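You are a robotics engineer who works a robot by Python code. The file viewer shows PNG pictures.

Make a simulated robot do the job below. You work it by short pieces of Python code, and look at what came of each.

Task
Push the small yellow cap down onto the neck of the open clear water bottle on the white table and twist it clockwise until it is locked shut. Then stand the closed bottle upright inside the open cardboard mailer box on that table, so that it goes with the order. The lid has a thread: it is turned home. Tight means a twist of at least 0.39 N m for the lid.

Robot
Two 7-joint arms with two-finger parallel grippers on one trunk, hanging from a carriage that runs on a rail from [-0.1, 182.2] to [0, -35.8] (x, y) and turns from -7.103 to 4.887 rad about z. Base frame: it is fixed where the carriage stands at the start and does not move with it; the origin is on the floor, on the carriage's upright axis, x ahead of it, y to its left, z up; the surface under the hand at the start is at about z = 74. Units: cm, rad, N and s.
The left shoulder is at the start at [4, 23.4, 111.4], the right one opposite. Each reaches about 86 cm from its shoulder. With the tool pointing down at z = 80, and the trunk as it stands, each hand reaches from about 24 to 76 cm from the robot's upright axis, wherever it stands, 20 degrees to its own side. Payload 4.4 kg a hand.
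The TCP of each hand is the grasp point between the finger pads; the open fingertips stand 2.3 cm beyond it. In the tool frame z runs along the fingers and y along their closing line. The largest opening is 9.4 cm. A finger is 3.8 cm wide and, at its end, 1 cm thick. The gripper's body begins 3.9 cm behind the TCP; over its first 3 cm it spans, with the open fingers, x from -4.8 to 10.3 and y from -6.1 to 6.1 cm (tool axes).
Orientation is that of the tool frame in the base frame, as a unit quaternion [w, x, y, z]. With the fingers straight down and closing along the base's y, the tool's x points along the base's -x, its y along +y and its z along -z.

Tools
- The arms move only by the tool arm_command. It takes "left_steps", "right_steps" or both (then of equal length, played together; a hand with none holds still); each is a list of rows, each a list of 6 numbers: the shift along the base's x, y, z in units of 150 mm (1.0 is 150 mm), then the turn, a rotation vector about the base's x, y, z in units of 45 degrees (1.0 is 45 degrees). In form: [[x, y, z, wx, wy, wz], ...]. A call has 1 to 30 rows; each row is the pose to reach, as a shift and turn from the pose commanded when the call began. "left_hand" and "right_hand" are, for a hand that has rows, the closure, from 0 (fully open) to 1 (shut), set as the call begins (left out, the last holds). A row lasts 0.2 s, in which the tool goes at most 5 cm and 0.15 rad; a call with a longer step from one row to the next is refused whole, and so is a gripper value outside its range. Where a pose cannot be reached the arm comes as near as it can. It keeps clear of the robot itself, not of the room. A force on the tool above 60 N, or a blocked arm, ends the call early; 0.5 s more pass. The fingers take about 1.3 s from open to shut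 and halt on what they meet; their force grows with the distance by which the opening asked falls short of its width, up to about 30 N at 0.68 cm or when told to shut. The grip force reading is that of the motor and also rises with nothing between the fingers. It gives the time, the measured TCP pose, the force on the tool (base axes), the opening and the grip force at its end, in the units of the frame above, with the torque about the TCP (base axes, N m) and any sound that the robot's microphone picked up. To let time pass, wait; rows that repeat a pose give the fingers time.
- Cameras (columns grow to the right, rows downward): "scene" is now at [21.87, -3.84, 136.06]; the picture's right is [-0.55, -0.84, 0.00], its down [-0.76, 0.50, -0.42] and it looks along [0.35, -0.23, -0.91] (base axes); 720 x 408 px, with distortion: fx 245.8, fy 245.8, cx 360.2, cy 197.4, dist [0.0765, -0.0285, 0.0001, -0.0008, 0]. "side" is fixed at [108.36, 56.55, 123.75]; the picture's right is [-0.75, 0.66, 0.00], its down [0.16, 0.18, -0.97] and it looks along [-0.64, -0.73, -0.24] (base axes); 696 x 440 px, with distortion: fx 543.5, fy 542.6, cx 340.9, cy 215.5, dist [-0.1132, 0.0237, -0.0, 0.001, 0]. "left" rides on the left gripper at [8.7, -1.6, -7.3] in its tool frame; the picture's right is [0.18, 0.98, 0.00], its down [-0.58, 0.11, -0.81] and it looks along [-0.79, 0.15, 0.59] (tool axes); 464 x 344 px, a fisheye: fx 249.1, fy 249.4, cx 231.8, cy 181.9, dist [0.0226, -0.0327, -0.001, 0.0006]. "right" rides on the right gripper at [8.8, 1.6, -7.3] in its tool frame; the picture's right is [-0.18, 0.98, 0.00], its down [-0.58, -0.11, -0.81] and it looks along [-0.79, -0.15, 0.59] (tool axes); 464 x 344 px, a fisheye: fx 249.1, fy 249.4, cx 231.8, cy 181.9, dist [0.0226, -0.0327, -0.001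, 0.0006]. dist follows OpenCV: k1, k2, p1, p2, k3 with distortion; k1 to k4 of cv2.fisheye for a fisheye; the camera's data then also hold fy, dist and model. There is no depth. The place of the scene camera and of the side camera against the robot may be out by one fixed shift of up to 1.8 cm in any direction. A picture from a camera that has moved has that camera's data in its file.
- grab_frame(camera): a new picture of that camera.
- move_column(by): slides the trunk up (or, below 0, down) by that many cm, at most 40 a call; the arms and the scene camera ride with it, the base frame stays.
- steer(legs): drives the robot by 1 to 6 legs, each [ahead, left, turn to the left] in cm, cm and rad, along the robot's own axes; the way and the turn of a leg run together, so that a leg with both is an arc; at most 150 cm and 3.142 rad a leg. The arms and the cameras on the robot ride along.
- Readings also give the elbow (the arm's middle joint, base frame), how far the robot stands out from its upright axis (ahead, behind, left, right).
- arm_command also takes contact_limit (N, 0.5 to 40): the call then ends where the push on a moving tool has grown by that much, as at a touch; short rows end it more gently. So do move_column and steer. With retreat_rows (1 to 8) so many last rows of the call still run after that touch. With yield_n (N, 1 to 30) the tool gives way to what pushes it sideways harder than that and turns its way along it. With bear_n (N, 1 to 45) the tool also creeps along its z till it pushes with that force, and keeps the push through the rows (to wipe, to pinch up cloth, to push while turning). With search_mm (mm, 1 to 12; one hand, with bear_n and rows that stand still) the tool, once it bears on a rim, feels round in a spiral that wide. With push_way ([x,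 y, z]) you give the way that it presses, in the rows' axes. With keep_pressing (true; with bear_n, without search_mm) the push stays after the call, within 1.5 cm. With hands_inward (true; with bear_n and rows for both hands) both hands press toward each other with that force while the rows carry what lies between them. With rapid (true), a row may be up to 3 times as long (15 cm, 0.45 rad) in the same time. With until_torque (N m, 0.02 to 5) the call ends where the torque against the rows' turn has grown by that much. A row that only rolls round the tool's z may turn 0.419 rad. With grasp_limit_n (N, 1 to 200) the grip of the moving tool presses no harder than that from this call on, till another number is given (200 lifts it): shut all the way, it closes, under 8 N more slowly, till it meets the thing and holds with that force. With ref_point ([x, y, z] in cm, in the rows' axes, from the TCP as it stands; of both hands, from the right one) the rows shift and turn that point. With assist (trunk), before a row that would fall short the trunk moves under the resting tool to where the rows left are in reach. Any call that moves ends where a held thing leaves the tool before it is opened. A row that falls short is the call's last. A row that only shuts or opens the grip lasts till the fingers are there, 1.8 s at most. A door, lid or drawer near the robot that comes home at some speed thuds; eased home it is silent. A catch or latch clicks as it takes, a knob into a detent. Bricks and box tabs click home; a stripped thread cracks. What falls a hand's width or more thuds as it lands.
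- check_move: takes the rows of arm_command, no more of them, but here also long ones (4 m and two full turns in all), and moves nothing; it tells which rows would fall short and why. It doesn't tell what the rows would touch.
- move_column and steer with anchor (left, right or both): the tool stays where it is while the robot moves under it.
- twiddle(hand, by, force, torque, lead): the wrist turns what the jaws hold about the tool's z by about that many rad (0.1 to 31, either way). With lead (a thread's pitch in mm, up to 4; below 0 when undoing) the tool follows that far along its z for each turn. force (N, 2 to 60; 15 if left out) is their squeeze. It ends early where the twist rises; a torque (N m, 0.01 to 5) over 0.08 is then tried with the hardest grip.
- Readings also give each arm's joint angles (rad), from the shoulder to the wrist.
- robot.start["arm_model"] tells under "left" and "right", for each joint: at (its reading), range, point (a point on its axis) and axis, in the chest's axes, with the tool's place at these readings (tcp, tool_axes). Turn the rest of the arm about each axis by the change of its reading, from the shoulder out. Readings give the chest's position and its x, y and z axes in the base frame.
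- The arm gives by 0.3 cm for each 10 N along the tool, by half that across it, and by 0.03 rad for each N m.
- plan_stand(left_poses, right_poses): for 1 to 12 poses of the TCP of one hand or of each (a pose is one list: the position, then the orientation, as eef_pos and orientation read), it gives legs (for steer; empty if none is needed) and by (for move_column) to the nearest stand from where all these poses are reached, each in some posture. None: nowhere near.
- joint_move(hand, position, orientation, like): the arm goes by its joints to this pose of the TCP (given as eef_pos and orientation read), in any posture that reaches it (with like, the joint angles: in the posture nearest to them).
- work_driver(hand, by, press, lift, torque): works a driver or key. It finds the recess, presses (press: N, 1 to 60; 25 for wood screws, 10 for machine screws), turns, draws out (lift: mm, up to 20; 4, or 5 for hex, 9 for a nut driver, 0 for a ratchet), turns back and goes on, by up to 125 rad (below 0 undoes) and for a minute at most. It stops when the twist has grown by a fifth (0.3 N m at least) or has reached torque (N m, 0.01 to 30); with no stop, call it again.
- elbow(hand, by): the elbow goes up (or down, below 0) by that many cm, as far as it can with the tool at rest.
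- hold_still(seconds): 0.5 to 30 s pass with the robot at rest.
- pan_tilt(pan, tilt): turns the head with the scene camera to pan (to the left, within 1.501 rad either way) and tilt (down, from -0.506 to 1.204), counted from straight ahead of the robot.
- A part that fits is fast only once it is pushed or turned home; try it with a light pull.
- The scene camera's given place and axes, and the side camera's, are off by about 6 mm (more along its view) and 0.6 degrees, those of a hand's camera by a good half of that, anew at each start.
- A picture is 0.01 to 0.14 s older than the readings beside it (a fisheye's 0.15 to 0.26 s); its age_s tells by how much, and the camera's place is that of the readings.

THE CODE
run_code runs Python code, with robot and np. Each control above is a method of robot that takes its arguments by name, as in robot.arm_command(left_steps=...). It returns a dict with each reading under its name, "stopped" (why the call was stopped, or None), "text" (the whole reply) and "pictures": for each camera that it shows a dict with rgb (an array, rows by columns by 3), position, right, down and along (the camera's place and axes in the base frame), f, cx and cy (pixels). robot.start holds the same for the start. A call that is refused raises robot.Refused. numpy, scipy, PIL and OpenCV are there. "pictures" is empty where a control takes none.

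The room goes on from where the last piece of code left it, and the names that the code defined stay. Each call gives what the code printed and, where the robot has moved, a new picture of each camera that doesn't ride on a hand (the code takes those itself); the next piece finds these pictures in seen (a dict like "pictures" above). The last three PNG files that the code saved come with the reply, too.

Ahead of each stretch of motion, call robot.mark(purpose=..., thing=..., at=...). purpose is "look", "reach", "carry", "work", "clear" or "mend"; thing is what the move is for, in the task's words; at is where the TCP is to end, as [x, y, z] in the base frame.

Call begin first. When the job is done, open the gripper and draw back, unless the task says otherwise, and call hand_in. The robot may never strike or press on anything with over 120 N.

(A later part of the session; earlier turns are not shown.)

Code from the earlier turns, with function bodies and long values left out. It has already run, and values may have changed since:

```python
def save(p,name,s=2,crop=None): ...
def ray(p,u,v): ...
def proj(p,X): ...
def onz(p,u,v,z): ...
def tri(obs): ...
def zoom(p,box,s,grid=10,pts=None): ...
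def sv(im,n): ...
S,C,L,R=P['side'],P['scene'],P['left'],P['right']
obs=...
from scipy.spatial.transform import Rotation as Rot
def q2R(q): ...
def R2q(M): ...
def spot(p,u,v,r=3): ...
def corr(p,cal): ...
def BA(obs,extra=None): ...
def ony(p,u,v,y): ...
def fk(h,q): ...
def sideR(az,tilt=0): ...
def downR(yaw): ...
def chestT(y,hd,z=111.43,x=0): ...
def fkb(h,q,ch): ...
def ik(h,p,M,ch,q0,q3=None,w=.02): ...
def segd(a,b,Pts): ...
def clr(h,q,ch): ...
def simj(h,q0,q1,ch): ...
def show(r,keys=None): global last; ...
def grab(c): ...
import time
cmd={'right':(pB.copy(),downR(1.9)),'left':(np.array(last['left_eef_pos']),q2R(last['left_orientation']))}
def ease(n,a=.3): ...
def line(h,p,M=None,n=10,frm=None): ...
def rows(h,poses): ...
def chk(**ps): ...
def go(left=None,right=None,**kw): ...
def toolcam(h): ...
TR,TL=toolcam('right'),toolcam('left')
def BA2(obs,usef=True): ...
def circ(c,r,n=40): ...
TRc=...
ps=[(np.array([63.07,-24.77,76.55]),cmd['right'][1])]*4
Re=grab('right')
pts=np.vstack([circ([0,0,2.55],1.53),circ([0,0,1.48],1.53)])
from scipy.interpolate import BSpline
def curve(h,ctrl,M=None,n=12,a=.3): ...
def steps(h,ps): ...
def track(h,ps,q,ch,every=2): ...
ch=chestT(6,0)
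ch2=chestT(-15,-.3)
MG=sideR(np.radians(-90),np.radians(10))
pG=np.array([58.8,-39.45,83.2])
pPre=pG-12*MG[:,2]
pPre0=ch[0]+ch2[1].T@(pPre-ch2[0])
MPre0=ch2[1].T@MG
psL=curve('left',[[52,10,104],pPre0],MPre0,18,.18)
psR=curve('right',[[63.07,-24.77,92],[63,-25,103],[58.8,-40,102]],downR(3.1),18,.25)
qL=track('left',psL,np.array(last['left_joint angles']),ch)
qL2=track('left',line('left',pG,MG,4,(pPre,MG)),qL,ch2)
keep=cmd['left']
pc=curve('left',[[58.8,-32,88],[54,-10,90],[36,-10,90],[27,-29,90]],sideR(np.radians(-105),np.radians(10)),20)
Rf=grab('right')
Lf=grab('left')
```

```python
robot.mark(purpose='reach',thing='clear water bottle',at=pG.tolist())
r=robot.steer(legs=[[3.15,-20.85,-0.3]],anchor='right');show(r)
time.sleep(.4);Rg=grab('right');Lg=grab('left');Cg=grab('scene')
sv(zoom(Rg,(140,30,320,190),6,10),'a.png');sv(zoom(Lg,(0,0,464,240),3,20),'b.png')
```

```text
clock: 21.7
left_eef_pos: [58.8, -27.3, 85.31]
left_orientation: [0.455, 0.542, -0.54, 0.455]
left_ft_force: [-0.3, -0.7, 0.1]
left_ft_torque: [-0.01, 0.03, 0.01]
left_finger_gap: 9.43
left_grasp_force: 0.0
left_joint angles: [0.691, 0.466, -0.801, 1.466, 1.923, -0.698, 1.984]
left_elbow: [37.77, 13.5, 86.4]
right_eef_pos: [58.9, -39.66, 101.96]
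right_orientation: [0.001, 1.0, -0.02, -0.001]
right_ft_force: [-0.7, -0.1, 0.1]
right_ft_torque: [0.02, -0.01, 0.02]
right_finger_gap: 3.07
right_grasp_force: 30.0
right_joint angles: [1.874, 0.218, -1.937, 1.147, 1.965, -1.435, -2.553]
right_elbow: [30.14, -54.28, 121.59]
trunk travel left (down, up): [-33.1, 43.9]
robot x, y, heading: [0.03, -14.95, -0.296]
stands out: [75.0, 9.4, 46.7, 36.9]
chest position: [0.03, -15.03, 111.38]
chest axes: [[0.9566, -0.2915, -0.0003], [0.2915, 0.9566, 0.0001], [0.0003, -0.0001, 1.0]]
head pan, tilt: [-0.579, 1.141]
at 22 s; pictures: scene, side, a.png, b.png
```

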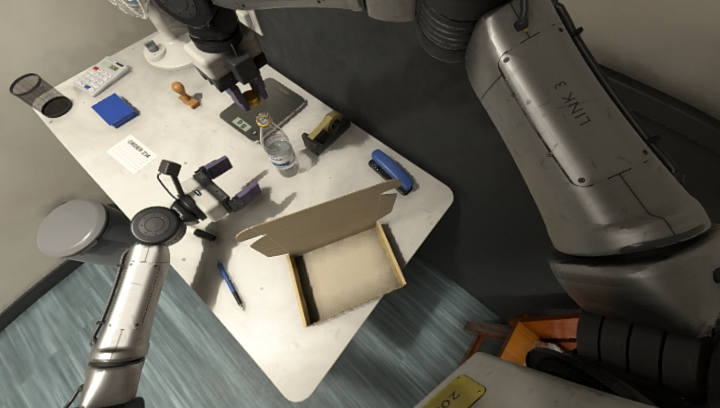

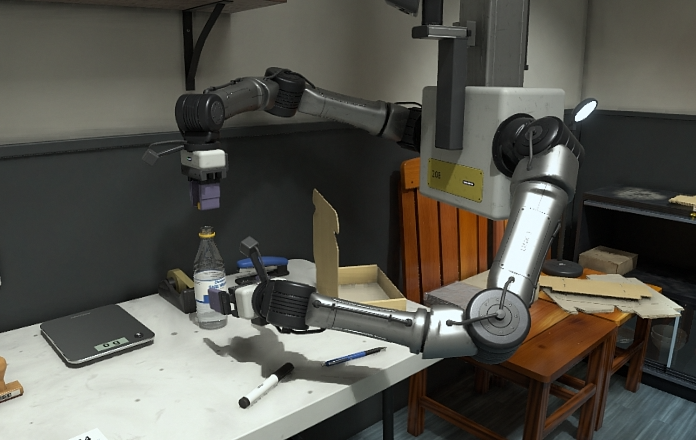

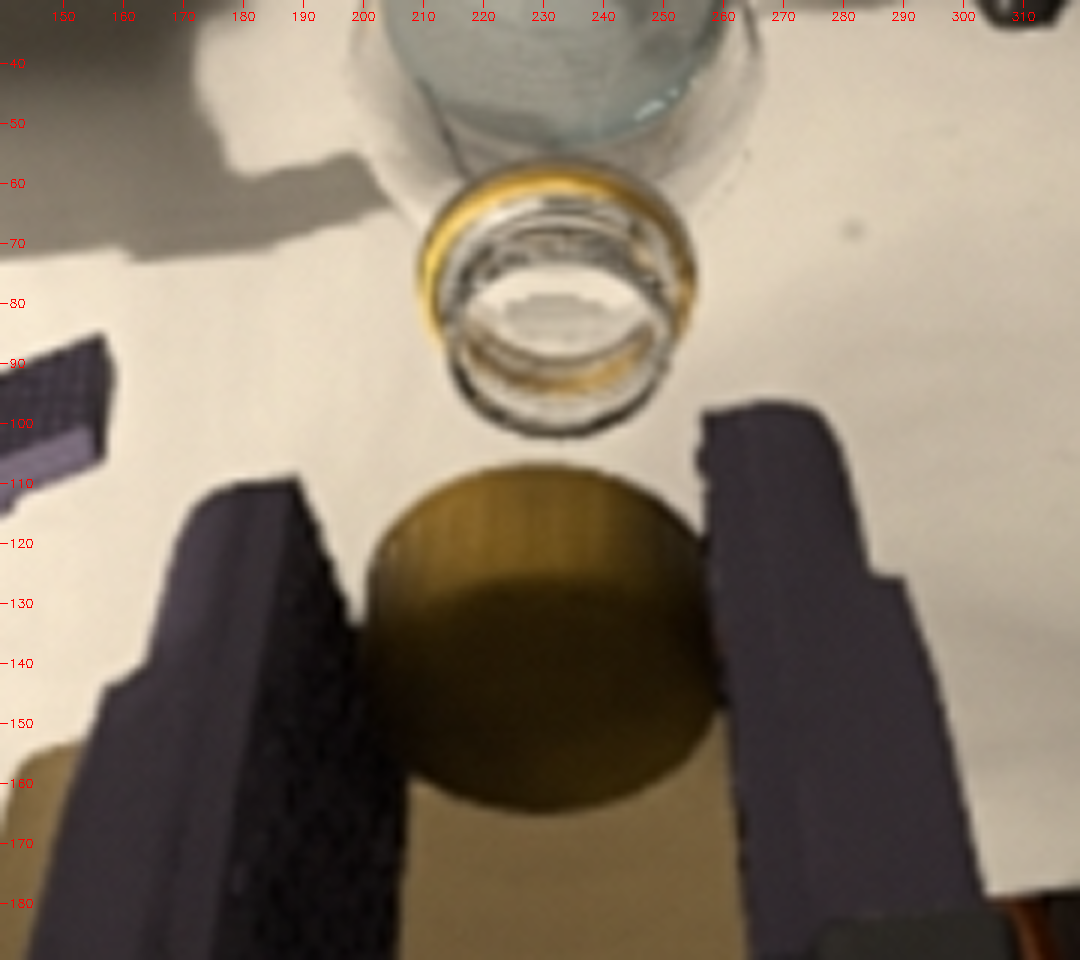

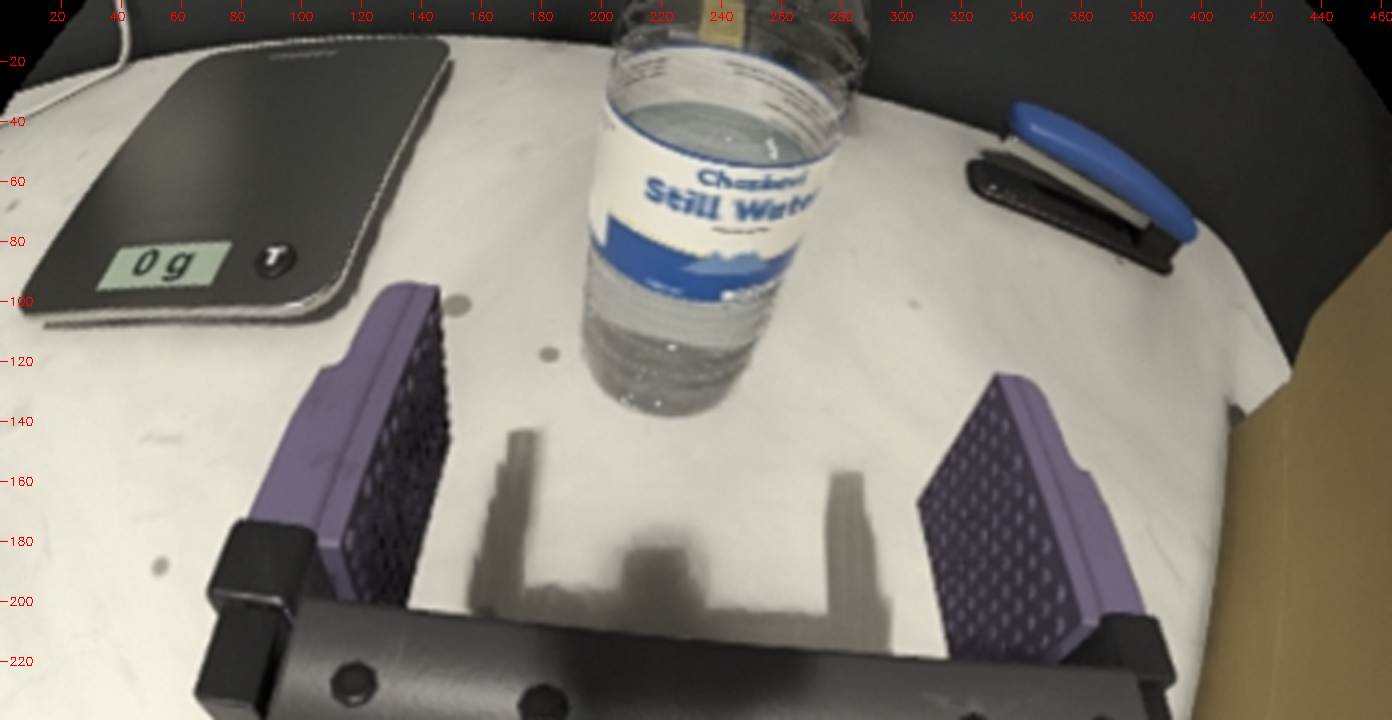

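```python
obs['s2']+=[(Lg,151.6,101)];obs['s3']+=[(Lg,182.5,117.6)];obs['s4']+=[(Lg,53,188.2)];obs['s7']+=[(Lg,304,101),(Rf,281.8,66.7),(Rg,281.5,67.7)]
obs['ring']+=[(Rf,231,75.7),(Rg,232.2,77.3)]
(cal,zt,X,N),sd,cost,PC=BA2(obs,True)
print(cost,'table',zt,sd[1],cal['right'],cal['left'],cal['f'])
for k in ['cap','ring']: print(k,X[k],sd[2][k])
b=X['ring']
sv(zoom(Lg,(160,0,320,150),6,10,proj(PC[id(Lg)],np.vstack([circ([b[0],b[1],84.8],3.25),circ([b[0],b[1],76],3.25)]))),'a.png')
sv(zoom(Rg,(195,45,270,110),12,10,proj(PC[id(Rg)],np.vstack([circ(b,1.65),circ(b+[0,0,1.5],1.25)]))),'b.png')
Sg=grab('side');sv(zoom(Sg,(170,160,330,340),6,10),'c.png')
cmd['left']=(np.array(last['left_eef_pos']),q2R(last['left_orientation']));cmd['right']=(np.array(last['right_eef_pos']),q2R(last['right_orientation']))
ch2=chestT(-15.03,-.296)
psL=line('left',pG,MG,7);track('left',psL,np.array(last['left_joint angles']),ch2);chk(left=psL)
```

```text
45.60405018899891 table 73.83064951613277 0.07774345591653649 [ 0.205  0.311  0.131 -0.002  0.     0.001] [-0.289  0.121 -0.151 -0.001 -0.     0.   ] [1.785 2.154]
cap [ 62.982 -24.745  75.03 ] [0.061 0.057 0.102]
ring [ 58.672 -39.963  93.742] [0.05  0.044 0.074]
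[ 58.8 -30.1  84.8] [ 0.72  0.41 -0.82  1.41  1.9  -0.68  1.98] 0.0 elb [38. 11. 86.] [30.3 23.2 16.7 17. ]
[ 58.8 -34.5  84.1] [ 0.75  0.3  -0.85  1.31  1.88 -0.66  1.96] 0.0 elb [38.  7. 86.] [26.3 19.1 14.2 17. ]
[ 58.8 -38.6  83.3] [ 0.78  0.2  -0.87  1.19  1.87 -0.65  1.92] 0.0 elb [39.  3. 86.] [22.3 15.2 11.9 17.4]
[ 58.8 -39.4  83.2] [ 0.79  0.18 -0.87  1.16  1.87 -0.65  1.91] 0.0 elb [39.  2. 87.] [21.4 14.3 11.4 17.6]
every row is in reach
at 22 s; pictures: scene, side, a.png, b.png, c.png
```

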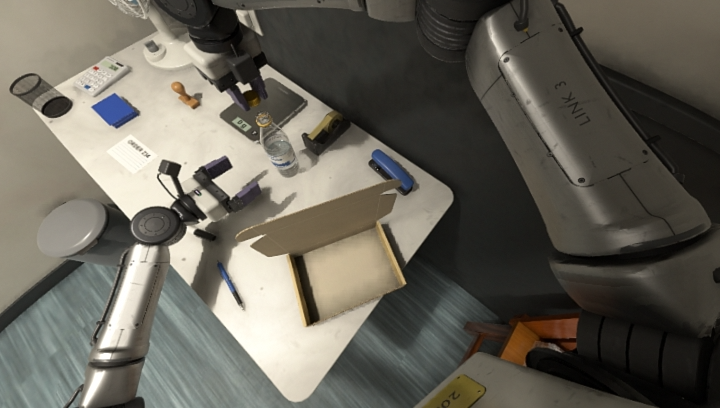

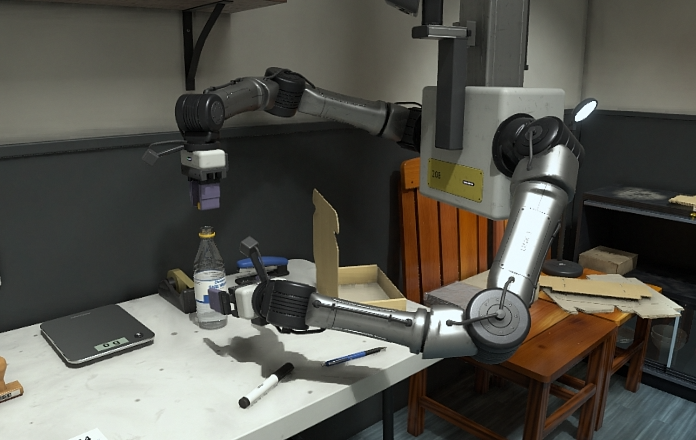

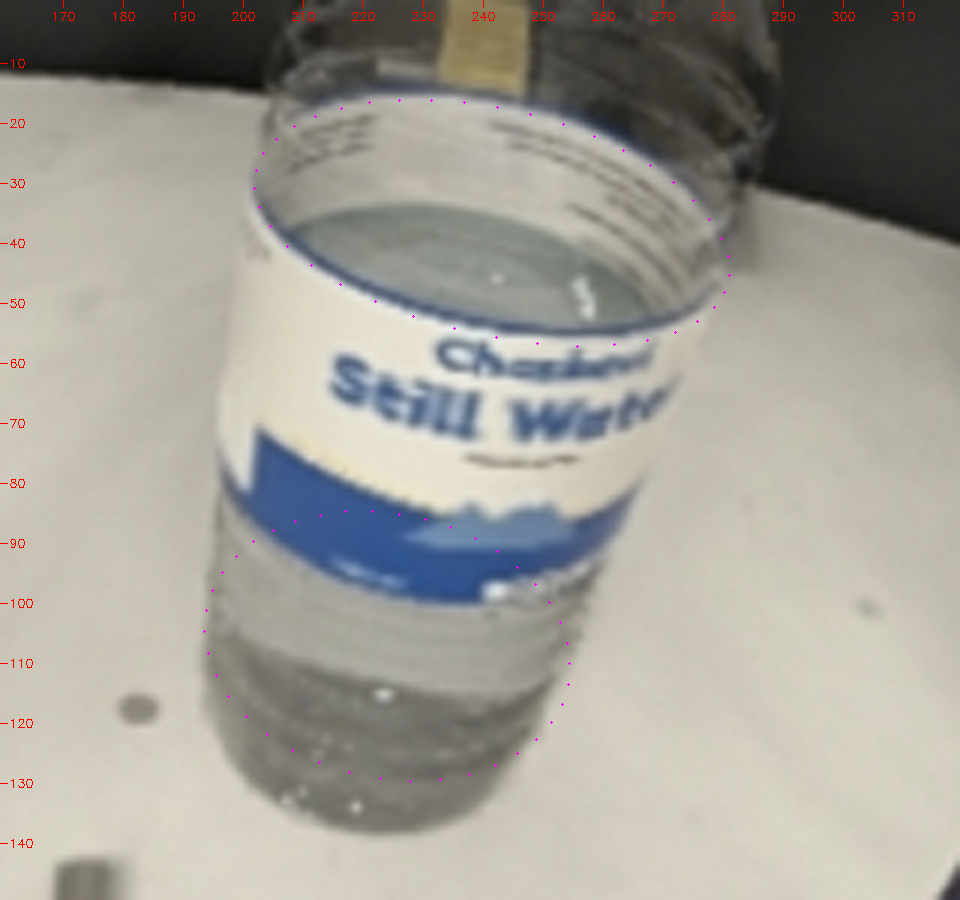

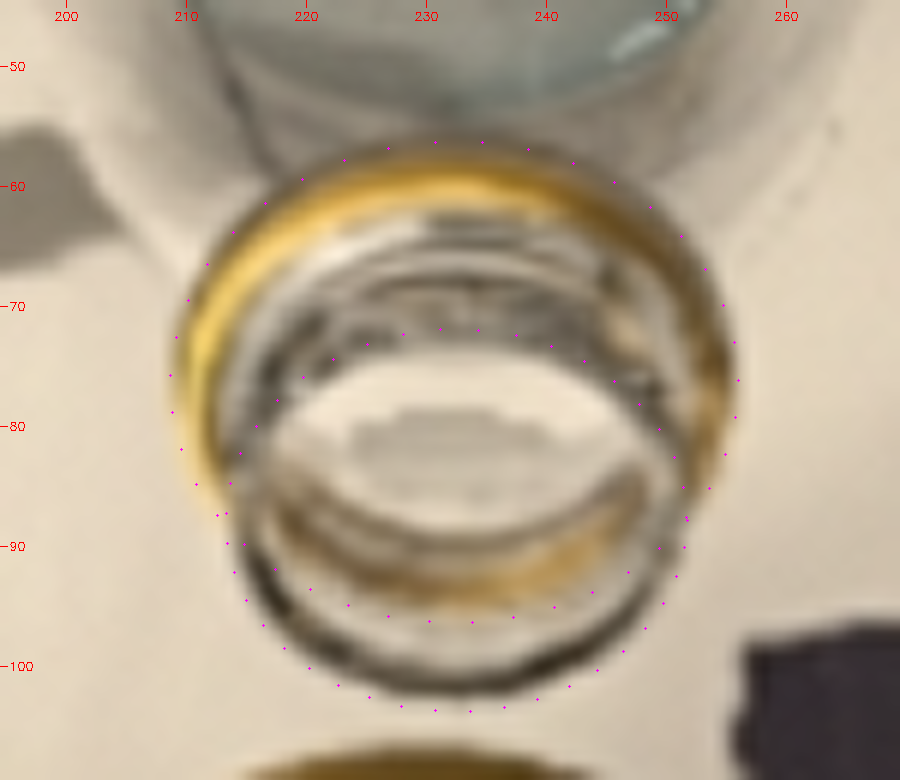

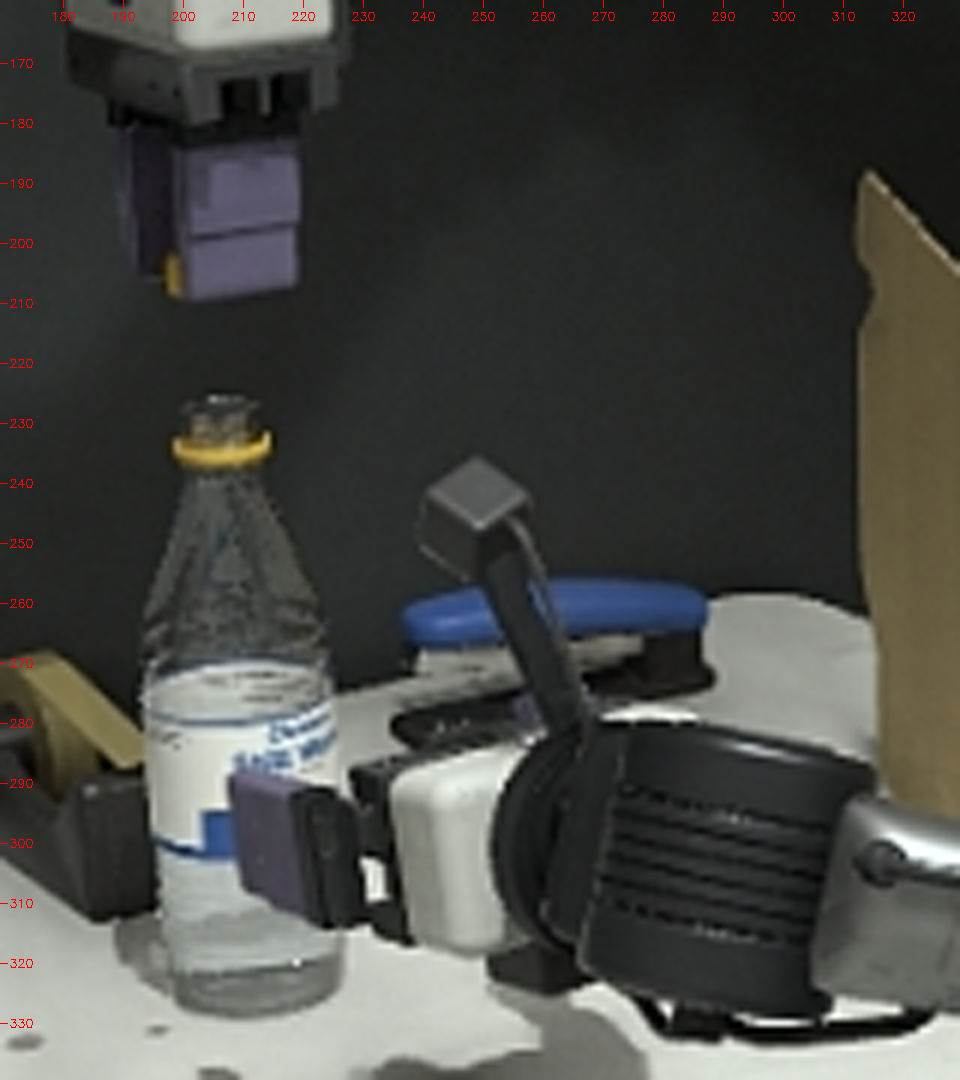

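```python
pG=np.array([58.72,-39.35,83.0])
robot.mark(purpose='reach',thing='clear water bottle',at=pG.tolist())
go(left=line('left',pG,MG,7))
time.sleep(.4);Rh=grab('right');Lh=grab('left')
TLc=corr(TL,cal);TRc=corr(TR,cal)
def intool(h,Pw): return (np.atleast_2d(Pw)-cmd[h][0])@cmd[h][1]
sv(zoom(Lh,(0,0,464,260),3,20,proj(TLc,intool('left',circ([pG[0],b[1],85.1],3.22,80)))),'a.png');sv(zoom(Rh,(100,0,360,190),4,10),'b.png')
```

```text
clock: 23.5
left_eef_pos: [58.72, -39.58, 82.94]
left_orientation: [0.455, 0.542, -0.541, 0.455]
left_ft_force: [-0.2, -0.6, 0.0]
left_ft_torque: [0.01, -0.02, 0.01]
left_finger_gap: 9.43
left_grasp_force: 0.0
left_joint angles: [0.777, 0.175, -0.852, 1.168, 1.854, -0.653, 1.911]
left_elbow: [38.53, 1.95, 86.23]
right_eef_pos: [58.93, -39.68, 101.98]
right_orientation: [0.001, 1.0, -0.02, -0.001]
right_ft_force: [-0.3, 0.1, -0.5]
right_ft_torque: [0.01, -0.02, 0.0]
right_finger_gap: 3.07
right_grasp_force: 29.5
right_joint angles: [1.874, 0.218, -1.937, 1.147, 1.965, -1.435, -2.553]
right_elbow: [30.14, -54.28, 121.59]
left joints allow a turn about the tool's z of: [4.887, -1.571]
trunk travel left (down, up): [-33.1, 43.9]
robot x, y, heading: [0.03, -14.96, -0.297]
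stands out: [75.0, 9.4, 36.0, 36.9]
chest position: [0.06, -15.05, 111.38]
chest axes: [[0.9566, -0.2915, 0.0], [0.2915, 0.9566, 0.0001], [0.0, -0.0001, 1.0]]
head pan, tilt: [-0.579, 1.141]
at 23 s; pictures: scene, side, a.png, b.png
```

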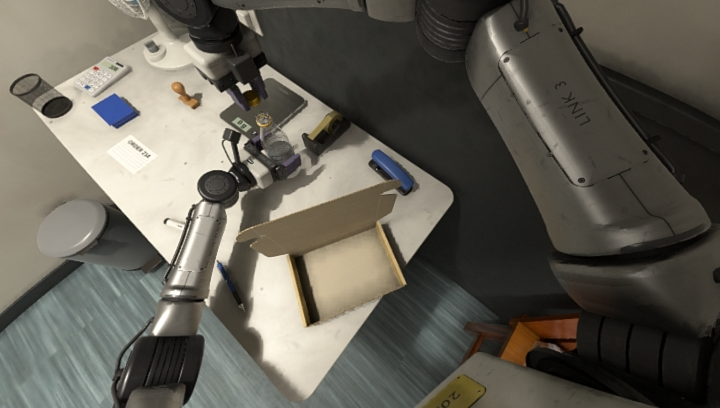

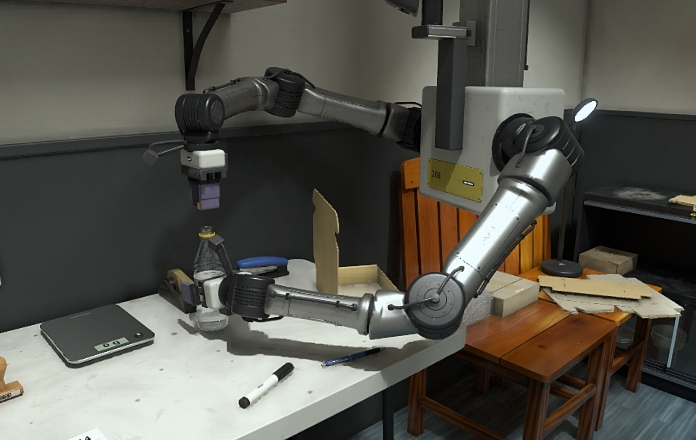

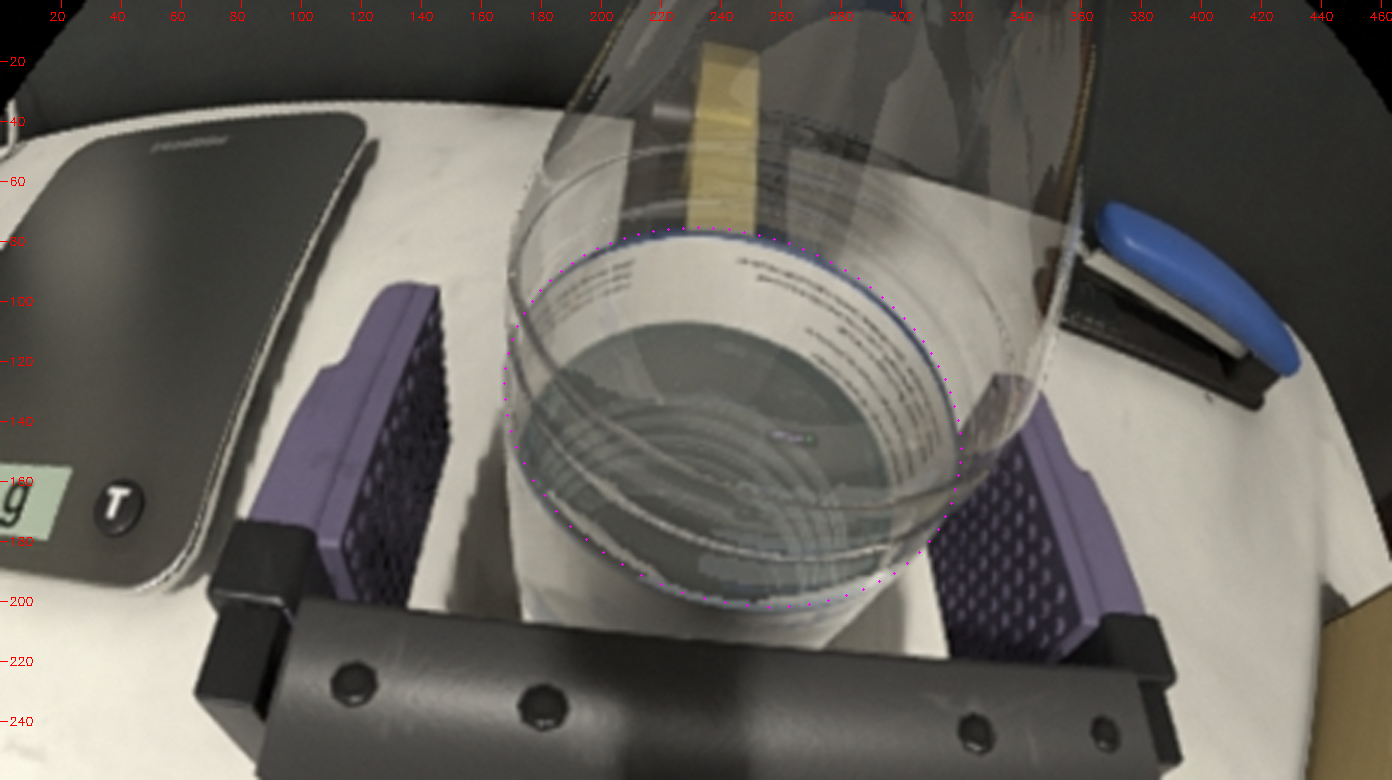

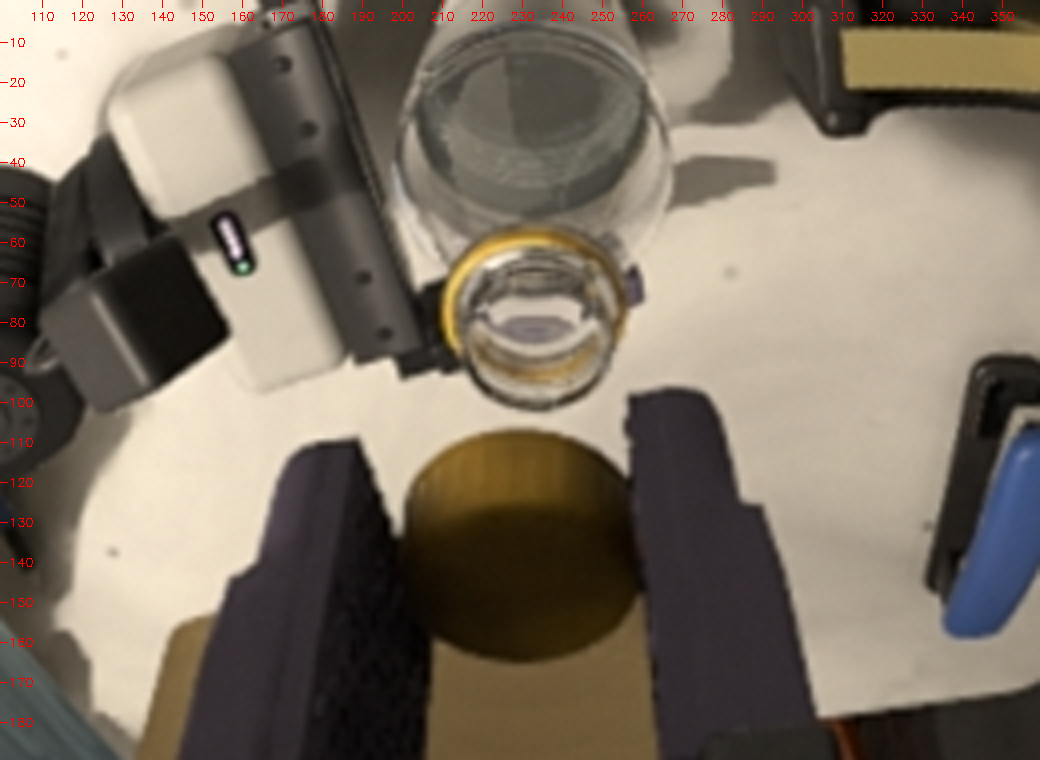

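```python
go(left=[cmd['left']],left_hand=1.0,grasp_limit_n=22)
time.sleep(.4);Ri=grab('right');Li=grab('left');Si=grab('side');Ci=grab('scene')
sv(zoom(Ri,(180,45,280,175),9,10),'a.png')
sv(np.hstack([zoom(Si,(180,190,240,260),10,10),zoom(Ci,(230,80,290,150),10,10)]),'b.png')
```

```text
clock: 25.6
left_eef_pos: [58.74, -39.59, 82.95]
left_orientation: [0.454, 0.542, -0.541, 0.455]
left_ft_force: [-0.8, -0.2, 1.5]
left_mean force: [-0.01, 0.32, 0.14]
left_ft_torque: [-0.02, 0.02, -0.01]
left_finger_gap: 5.93
left_grasp_force: 17.0
left_joint angles: [0.777, 0.175, -0.852, 1.168, 1.854, -0.653, 1.909]
left_elbow: [38.53, 1.95, 86.23]
right_eef_pos: [58.94, -39.7, 101.98]
right_orientation: [0.001, 1.0, -0.02, -0.001]
right_ft_force: [0.6, 0.2, 0.7]
right_mean force: [-0.07, 0.03, -0.09]
right_ft_torque: [0.0, -0.04, 0.0]
right_finger_gap: 3.07
right_grasp_force: 29.8
right_joint angles: [1.874, 0.218, -1.937, 1.147, 1.965, -1.435, -2.553]
right_elbow: [30.14, -54.28, 121.59]
left joints allow a turn about the tool's z of: [4.887, -1.571]
trunk travel left (down, up): [-33.1, 43.9]
robot x, y, heading: [0.03, -14.96, -0.297]
stands out: [75.0, 9.4, 36.0, 36.9]
chest position: [0.06, -15.06, 111.38]
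chest axes: [[0.9565, -0.2916, 0.0], [0.2916, 0.9565, 0.0], [0.0, 0.0, 1.0]]
head pan, tilt: [-0.579, 1.141]
at 26 s; pictures: scene, side, a.png, b.png
```

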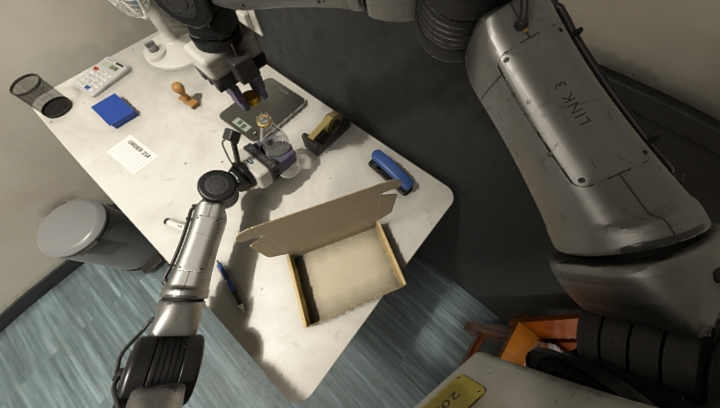

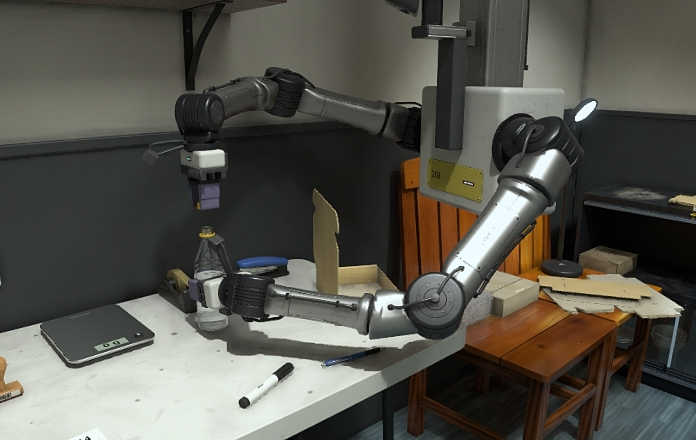

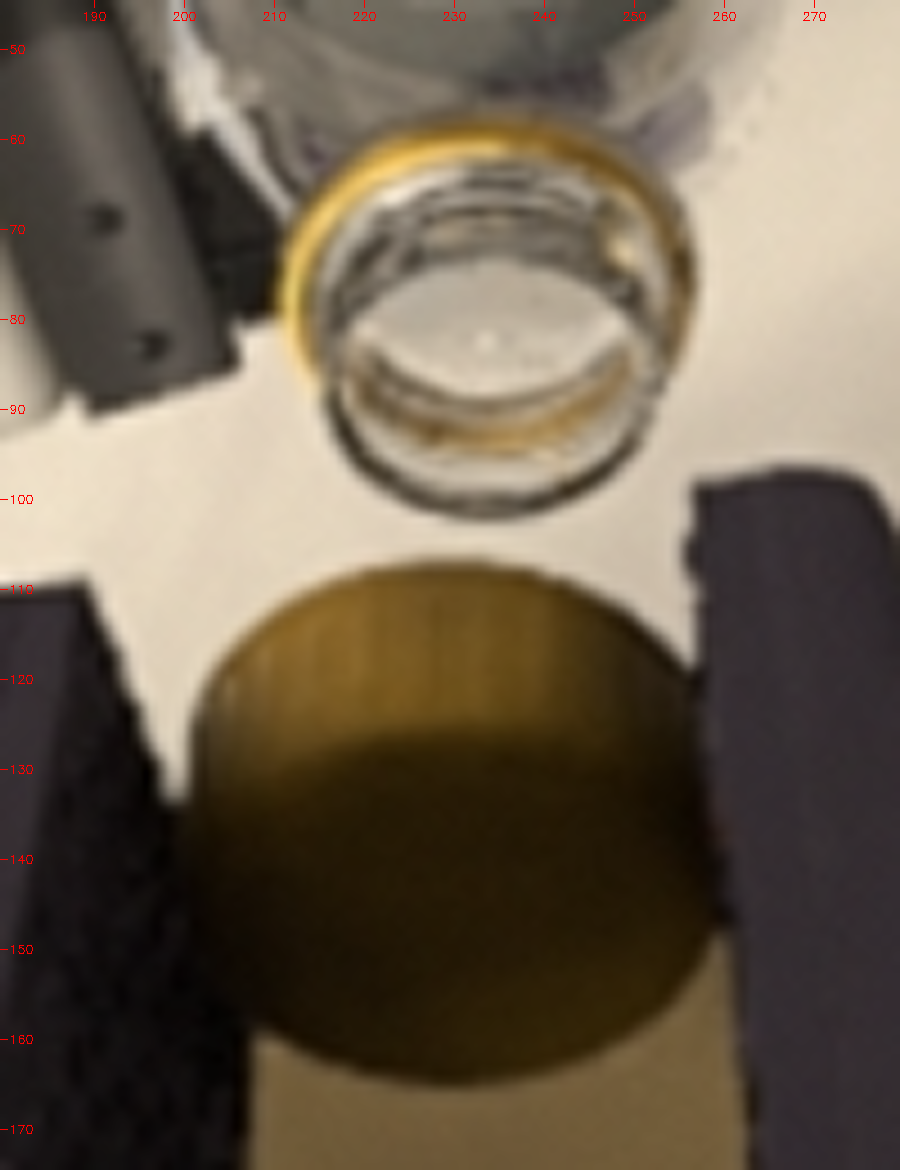

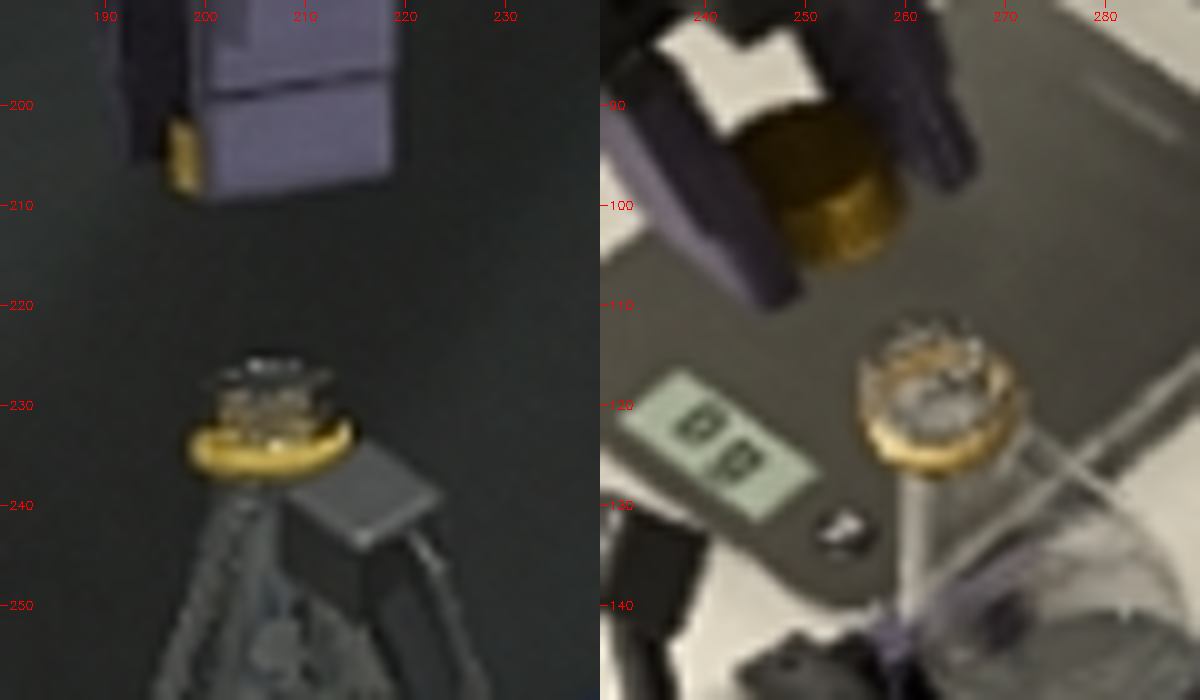

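```python
Mr=q2R(last['right_orientation']);tr=np.array(last['right_eef_pos'])
ringT=onz(TRc,233.8,77.3,8.23);print('ring in tool',ringT)
for zb in(2.25,2.35,2.45):
    e=onz(TRc,229,106.6,zb); e2=onz(TRc,230.5,165,zb-1.1);print(zb,'near',e,'far',e2,'centre x',e[0]-1.55,e2[0]+1.5)
Sc=PC[id(S)];Cc=corr(Ci,cal)
ringW=tr+Mr@ringT;print('ringW',ringW)
rs=onz(Cc,263.4,119.8,93.75);print('ring scene',rs, tri([(Sc,206.5,233.6),(Cc,263.4,119.8)]))
cs=onz(Cc,254.2,106.3,101.98-2.35);print('cap near edge scene',cs)
capW=tr+Mr@np.array([-.05,0,2.35])
d=rs-ringW
sv(np.hstack([zoom(Si,(180,190,240,260),10,10,proj(Sc,np.vstack([circ(ringW,1.63),circ(capW,1.55)]))),zoom(Ci,(230,80,290,150),10,10,proj(Cc,np.vstack([circ(ringW+d,1.63),circ(capW+d,1.55),circ(capW+d+[0,0,1.15],1.5)])))]),'b.png')
sv(zoom(Ri,(180,45,280,175),9,10,proj(TRc,np.vstack([circ(ringT,1.63),circ(ringT-[0,0,1.35],1.22),circ([-.05,0,2.35],1.55),circ([-.05,0,1.25],1.5)]))),'a.png')
```

```text
ring in tool [-0.39   0.217  8.23 ]
2.25 near [1.448 0.277 2.25 ] far [-1.536 -0.224  1.15 ] centre x -0.1017796844877934 -0.036034145449157506
2.35 near [1.376 0.262 2.35 ] far [-1.653 -0.247  1.25 ] centre x -0.1744472638938792 -0.15283638062304128
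2.45 near [1.303 0.247 2.45 ] far [-1.77 -0.27  1.35] centre x -0.24711484329996414 -0.26963861579692505
ringW [ 58.525 -39.917  93.751]
ring scene [ 58.965 -40.179  93.75 ] (array([ 58.788, -40.078,  93.786]), [0.12, 0.12])
cap near edge scene [ 57.074 -39.094  99.63 ]
at 26 s; pictures: b.png, a.png
```

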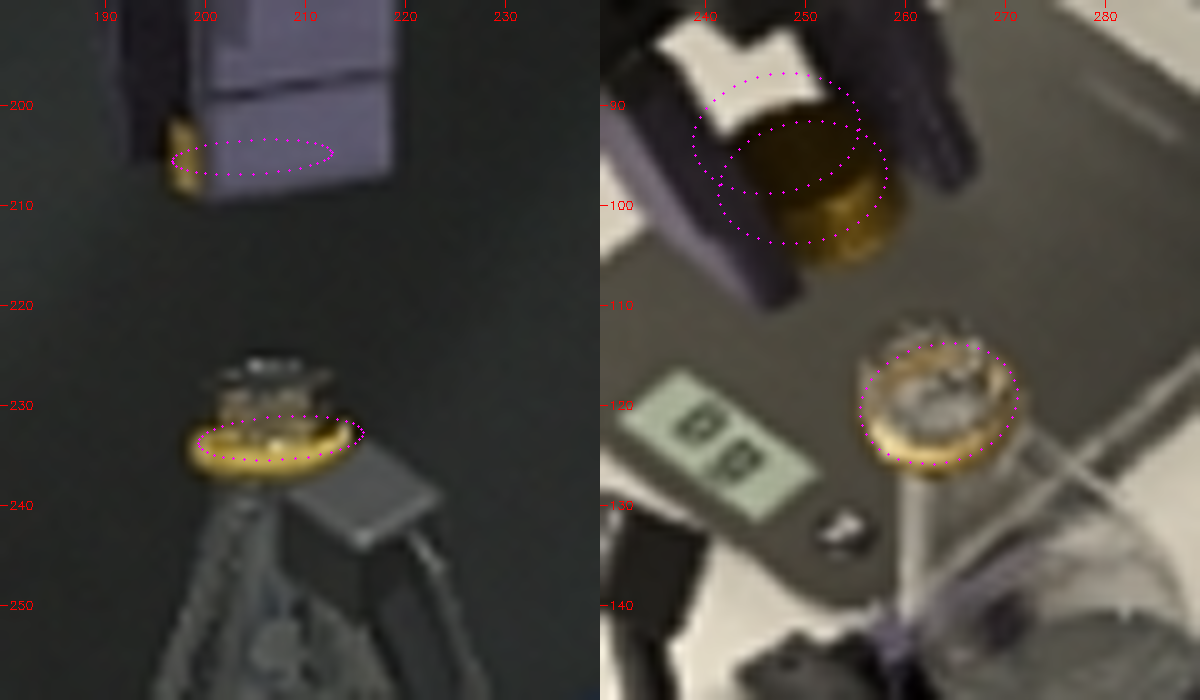

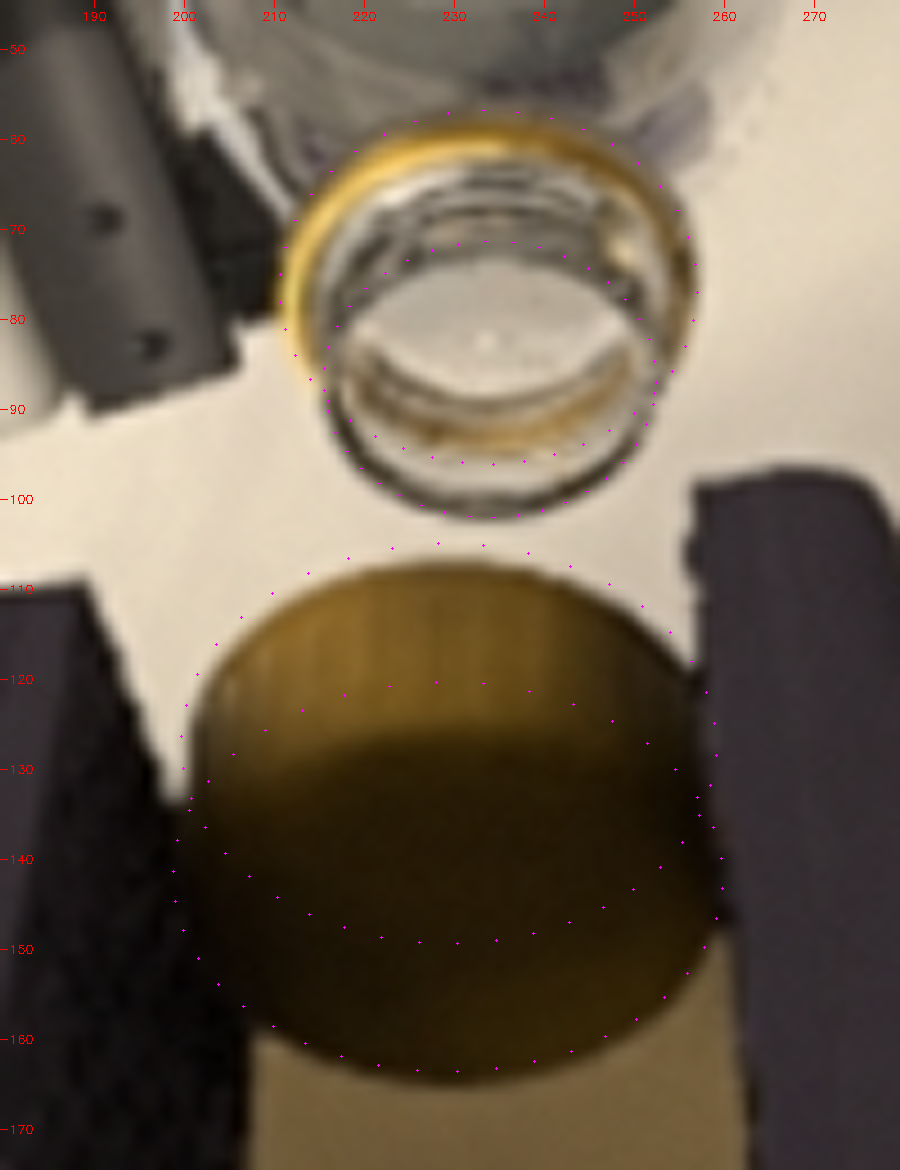

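```python
cmd['right']=(np.array([58.92,-39.68,101.97]),cmd['right'][1])
pH=np.array([58.80,-39.90,98.3])
robot.mark(purpose='carry',thing='small yellow cap',at=[58.8,-39.9,97.0])
go(right=line('right',pH,downR(3.1),5))
time.sleep(.4);Rj=grab('right');Sj=grab('side');Cj=grab('scene')
sv(zoom(Rj,(180,65,280,175),9,10,proj(TRc,np.vstack([circ([-.17,0,4.28],1.61),circ([-.17,0,2.35],1.55)]))),'a.png')
sv(np.hstack([zoom(Sj,(185,205,230,250),14,10),zoom(Cj,(240,90,285,135),14,10)]),'b.png')
```

```text
clock: 27.0
left_eef_pos: [58.74, -39.59, 82.95]
left_orientation: [0.456, 0.541, -0.54, 0.455]
left_ft_force: [0.0, -0.2, 0.5]
left_ft_torque: [0.01, 0.02, 0.0]
left_finger_gap: 5.96
left_grasp_force: 17.8
left_joint angles: [0.777, 0.175, -0.852, 1.168, 1.854, -0.653, 1.909]
left_elbow: [38.53, 1.95, 86.23]
right_eef_pos: [58.63, -39.88, 98.33]
right_orientation: [0.002, 1.0, -0.019, -0.001]
right_ft_force: [-0.1, -0.3, -1.0]
right_ft_torque: [-0.03, 0.0, -0.03]
right_finger_gap: 3.07
right_grasp_force: 30.6
right_joint angles: [1.82, 0.23, -1.943, 1.176, 1.92, -1.386, -2.531]
right_elbow: [30.1, -54.67, 119.55]
right joints allow a turn about the tool's z of: [5.76, -0.524]
trunk travel left (down, up): [-33.1, 43.9]
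robot x, y, heading: [0.03, -14.96, -0.297]
stands out: [74.9, 9.4, 36.0, 37.4]
chest position: [0.06, -15.06, 111.38]
chest axes: [[0.9565, -0.2916, 0.0], [0.2916, 0.9565, 0.0], [0.0, 0.0, 1.0]]
head pan, tilt: [-0.579, 1.141]
at 27 s; pictures: scene, side, a.png, b.png
```

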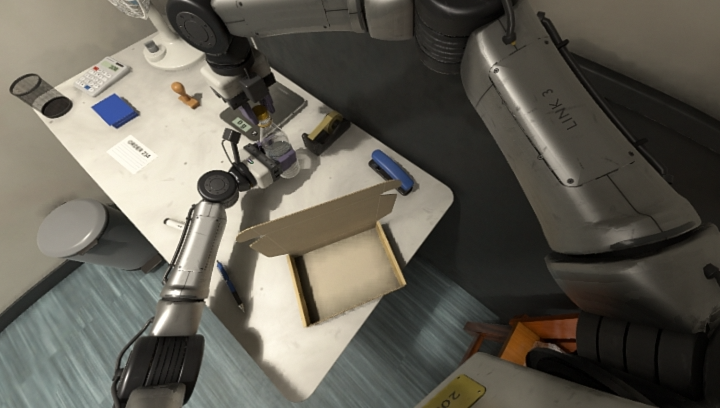

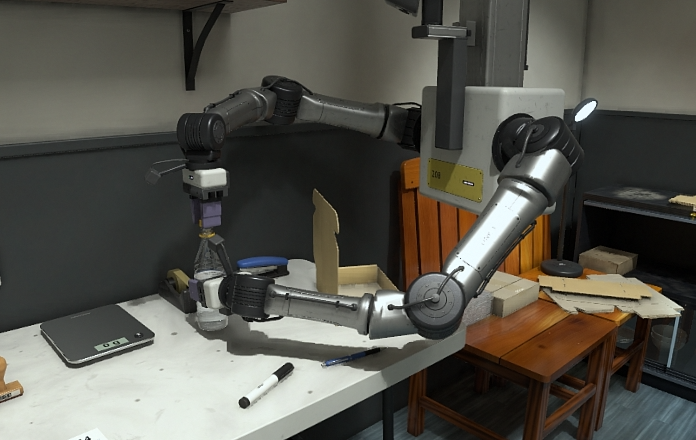

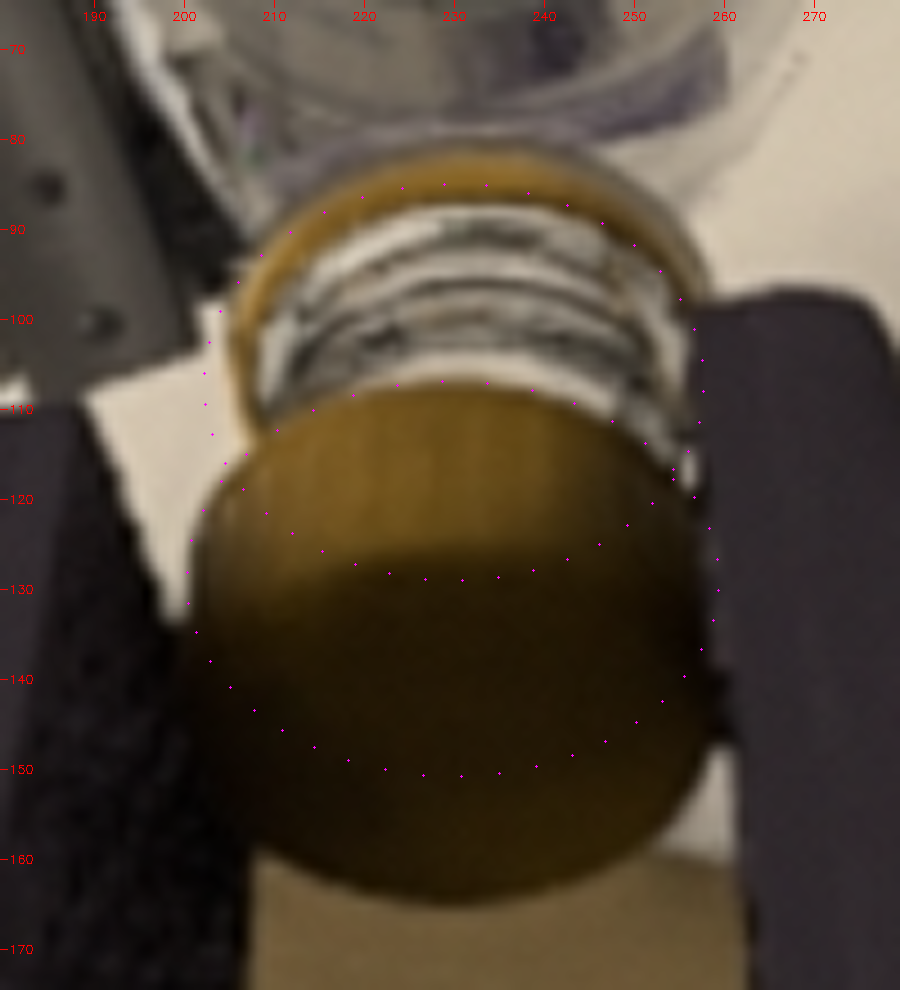

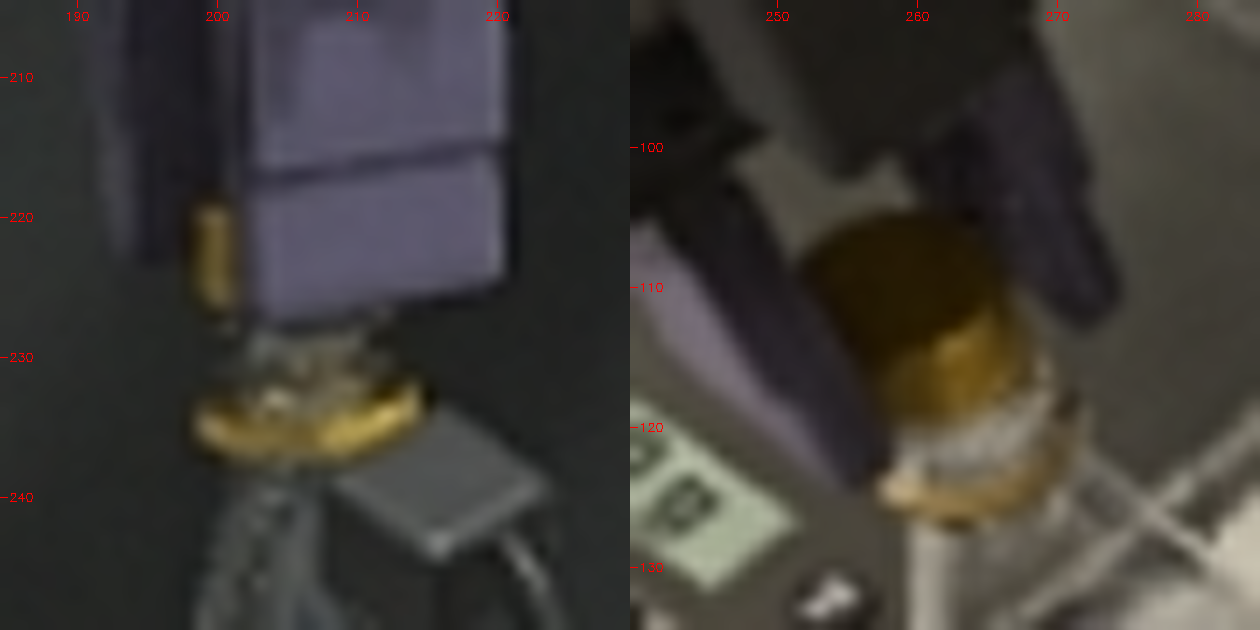

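```python
robot.mark(purpose='work',thing='small yellow cap',at=[58.77,-40.0,97.0])
p0,M0=cmd['right']
ps=[(p0+[.12,-.11,0],M0)]*8
go(right=ps,bear_n=8)
time.sleep(.4);Rk=grab('right');Sk=grab('side');Ck=grab('scene')
sv(zoom(Rk,(180,65,280,175),9,10),'a.png')
sv(np.hstack([zoom(Sk,(185,205,230,250),14,10),zoom(Ck,(240,90,285,135),14,10)]),'b.png')
```

```text
clock: 28.7
left_eef_pos: [58.76, -39.59, 82.96]
left_orientation: [0.455, 0.542, -0.54, 0.455]
left_ft_force: [-1.1, 1.9, 0.4]
left_mean force: [-0.53, 0.69, 0.04]
left_ft_torque: [0.0, 0.03, 0.01]
left_finger_gap: 5.96
left_grasp_force: 17.6
left_joint angles: [0.775, 0.175, -0.852, 1.168, 1.854, -0.653, 1.911]
left_elbow: [38.53, 1.95, 86.23]
right_eef_pos: [58.85, -40.01, 97.17]
right_orientation: [0.001, 1.0, -0.021, 0.0]
right_ft_force: [-1.5, -1.9, 8.0]
right_mean force: [-0.39, -0.4, 4.13]
right_ft_torque: [-0.07, 0.13, 0.04]
right_finger_gap: 3.07
right_grasp_force: 29.4
right_joint angles: [1.799, 0.23, -1.943, 1.171, 1.904, -1.375, -2.532]
right_elbow: [30.2, -54.84, 118.57]
right joints allow a turn about the tool's z of: [5.76, -0.524]
trunk travel left (down, up): [-33.1, 43.9]
robot x, y, heading: [0.03, -14.96, -0.297]
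stands out: [75.1, 9.4, 36.0, 37.4]
chest position: [0.08, -15.07, 111.4]
chest axes: [[0.9565, -0.2916, 0.0003], [0.2916, 0.9565, -0.0001], [-0.0003, 0.0002, 1.0]]
head pan, tilt: [-0.579, 1.141]
at 29 s; pictures: scene, side, a.png, b.png
```

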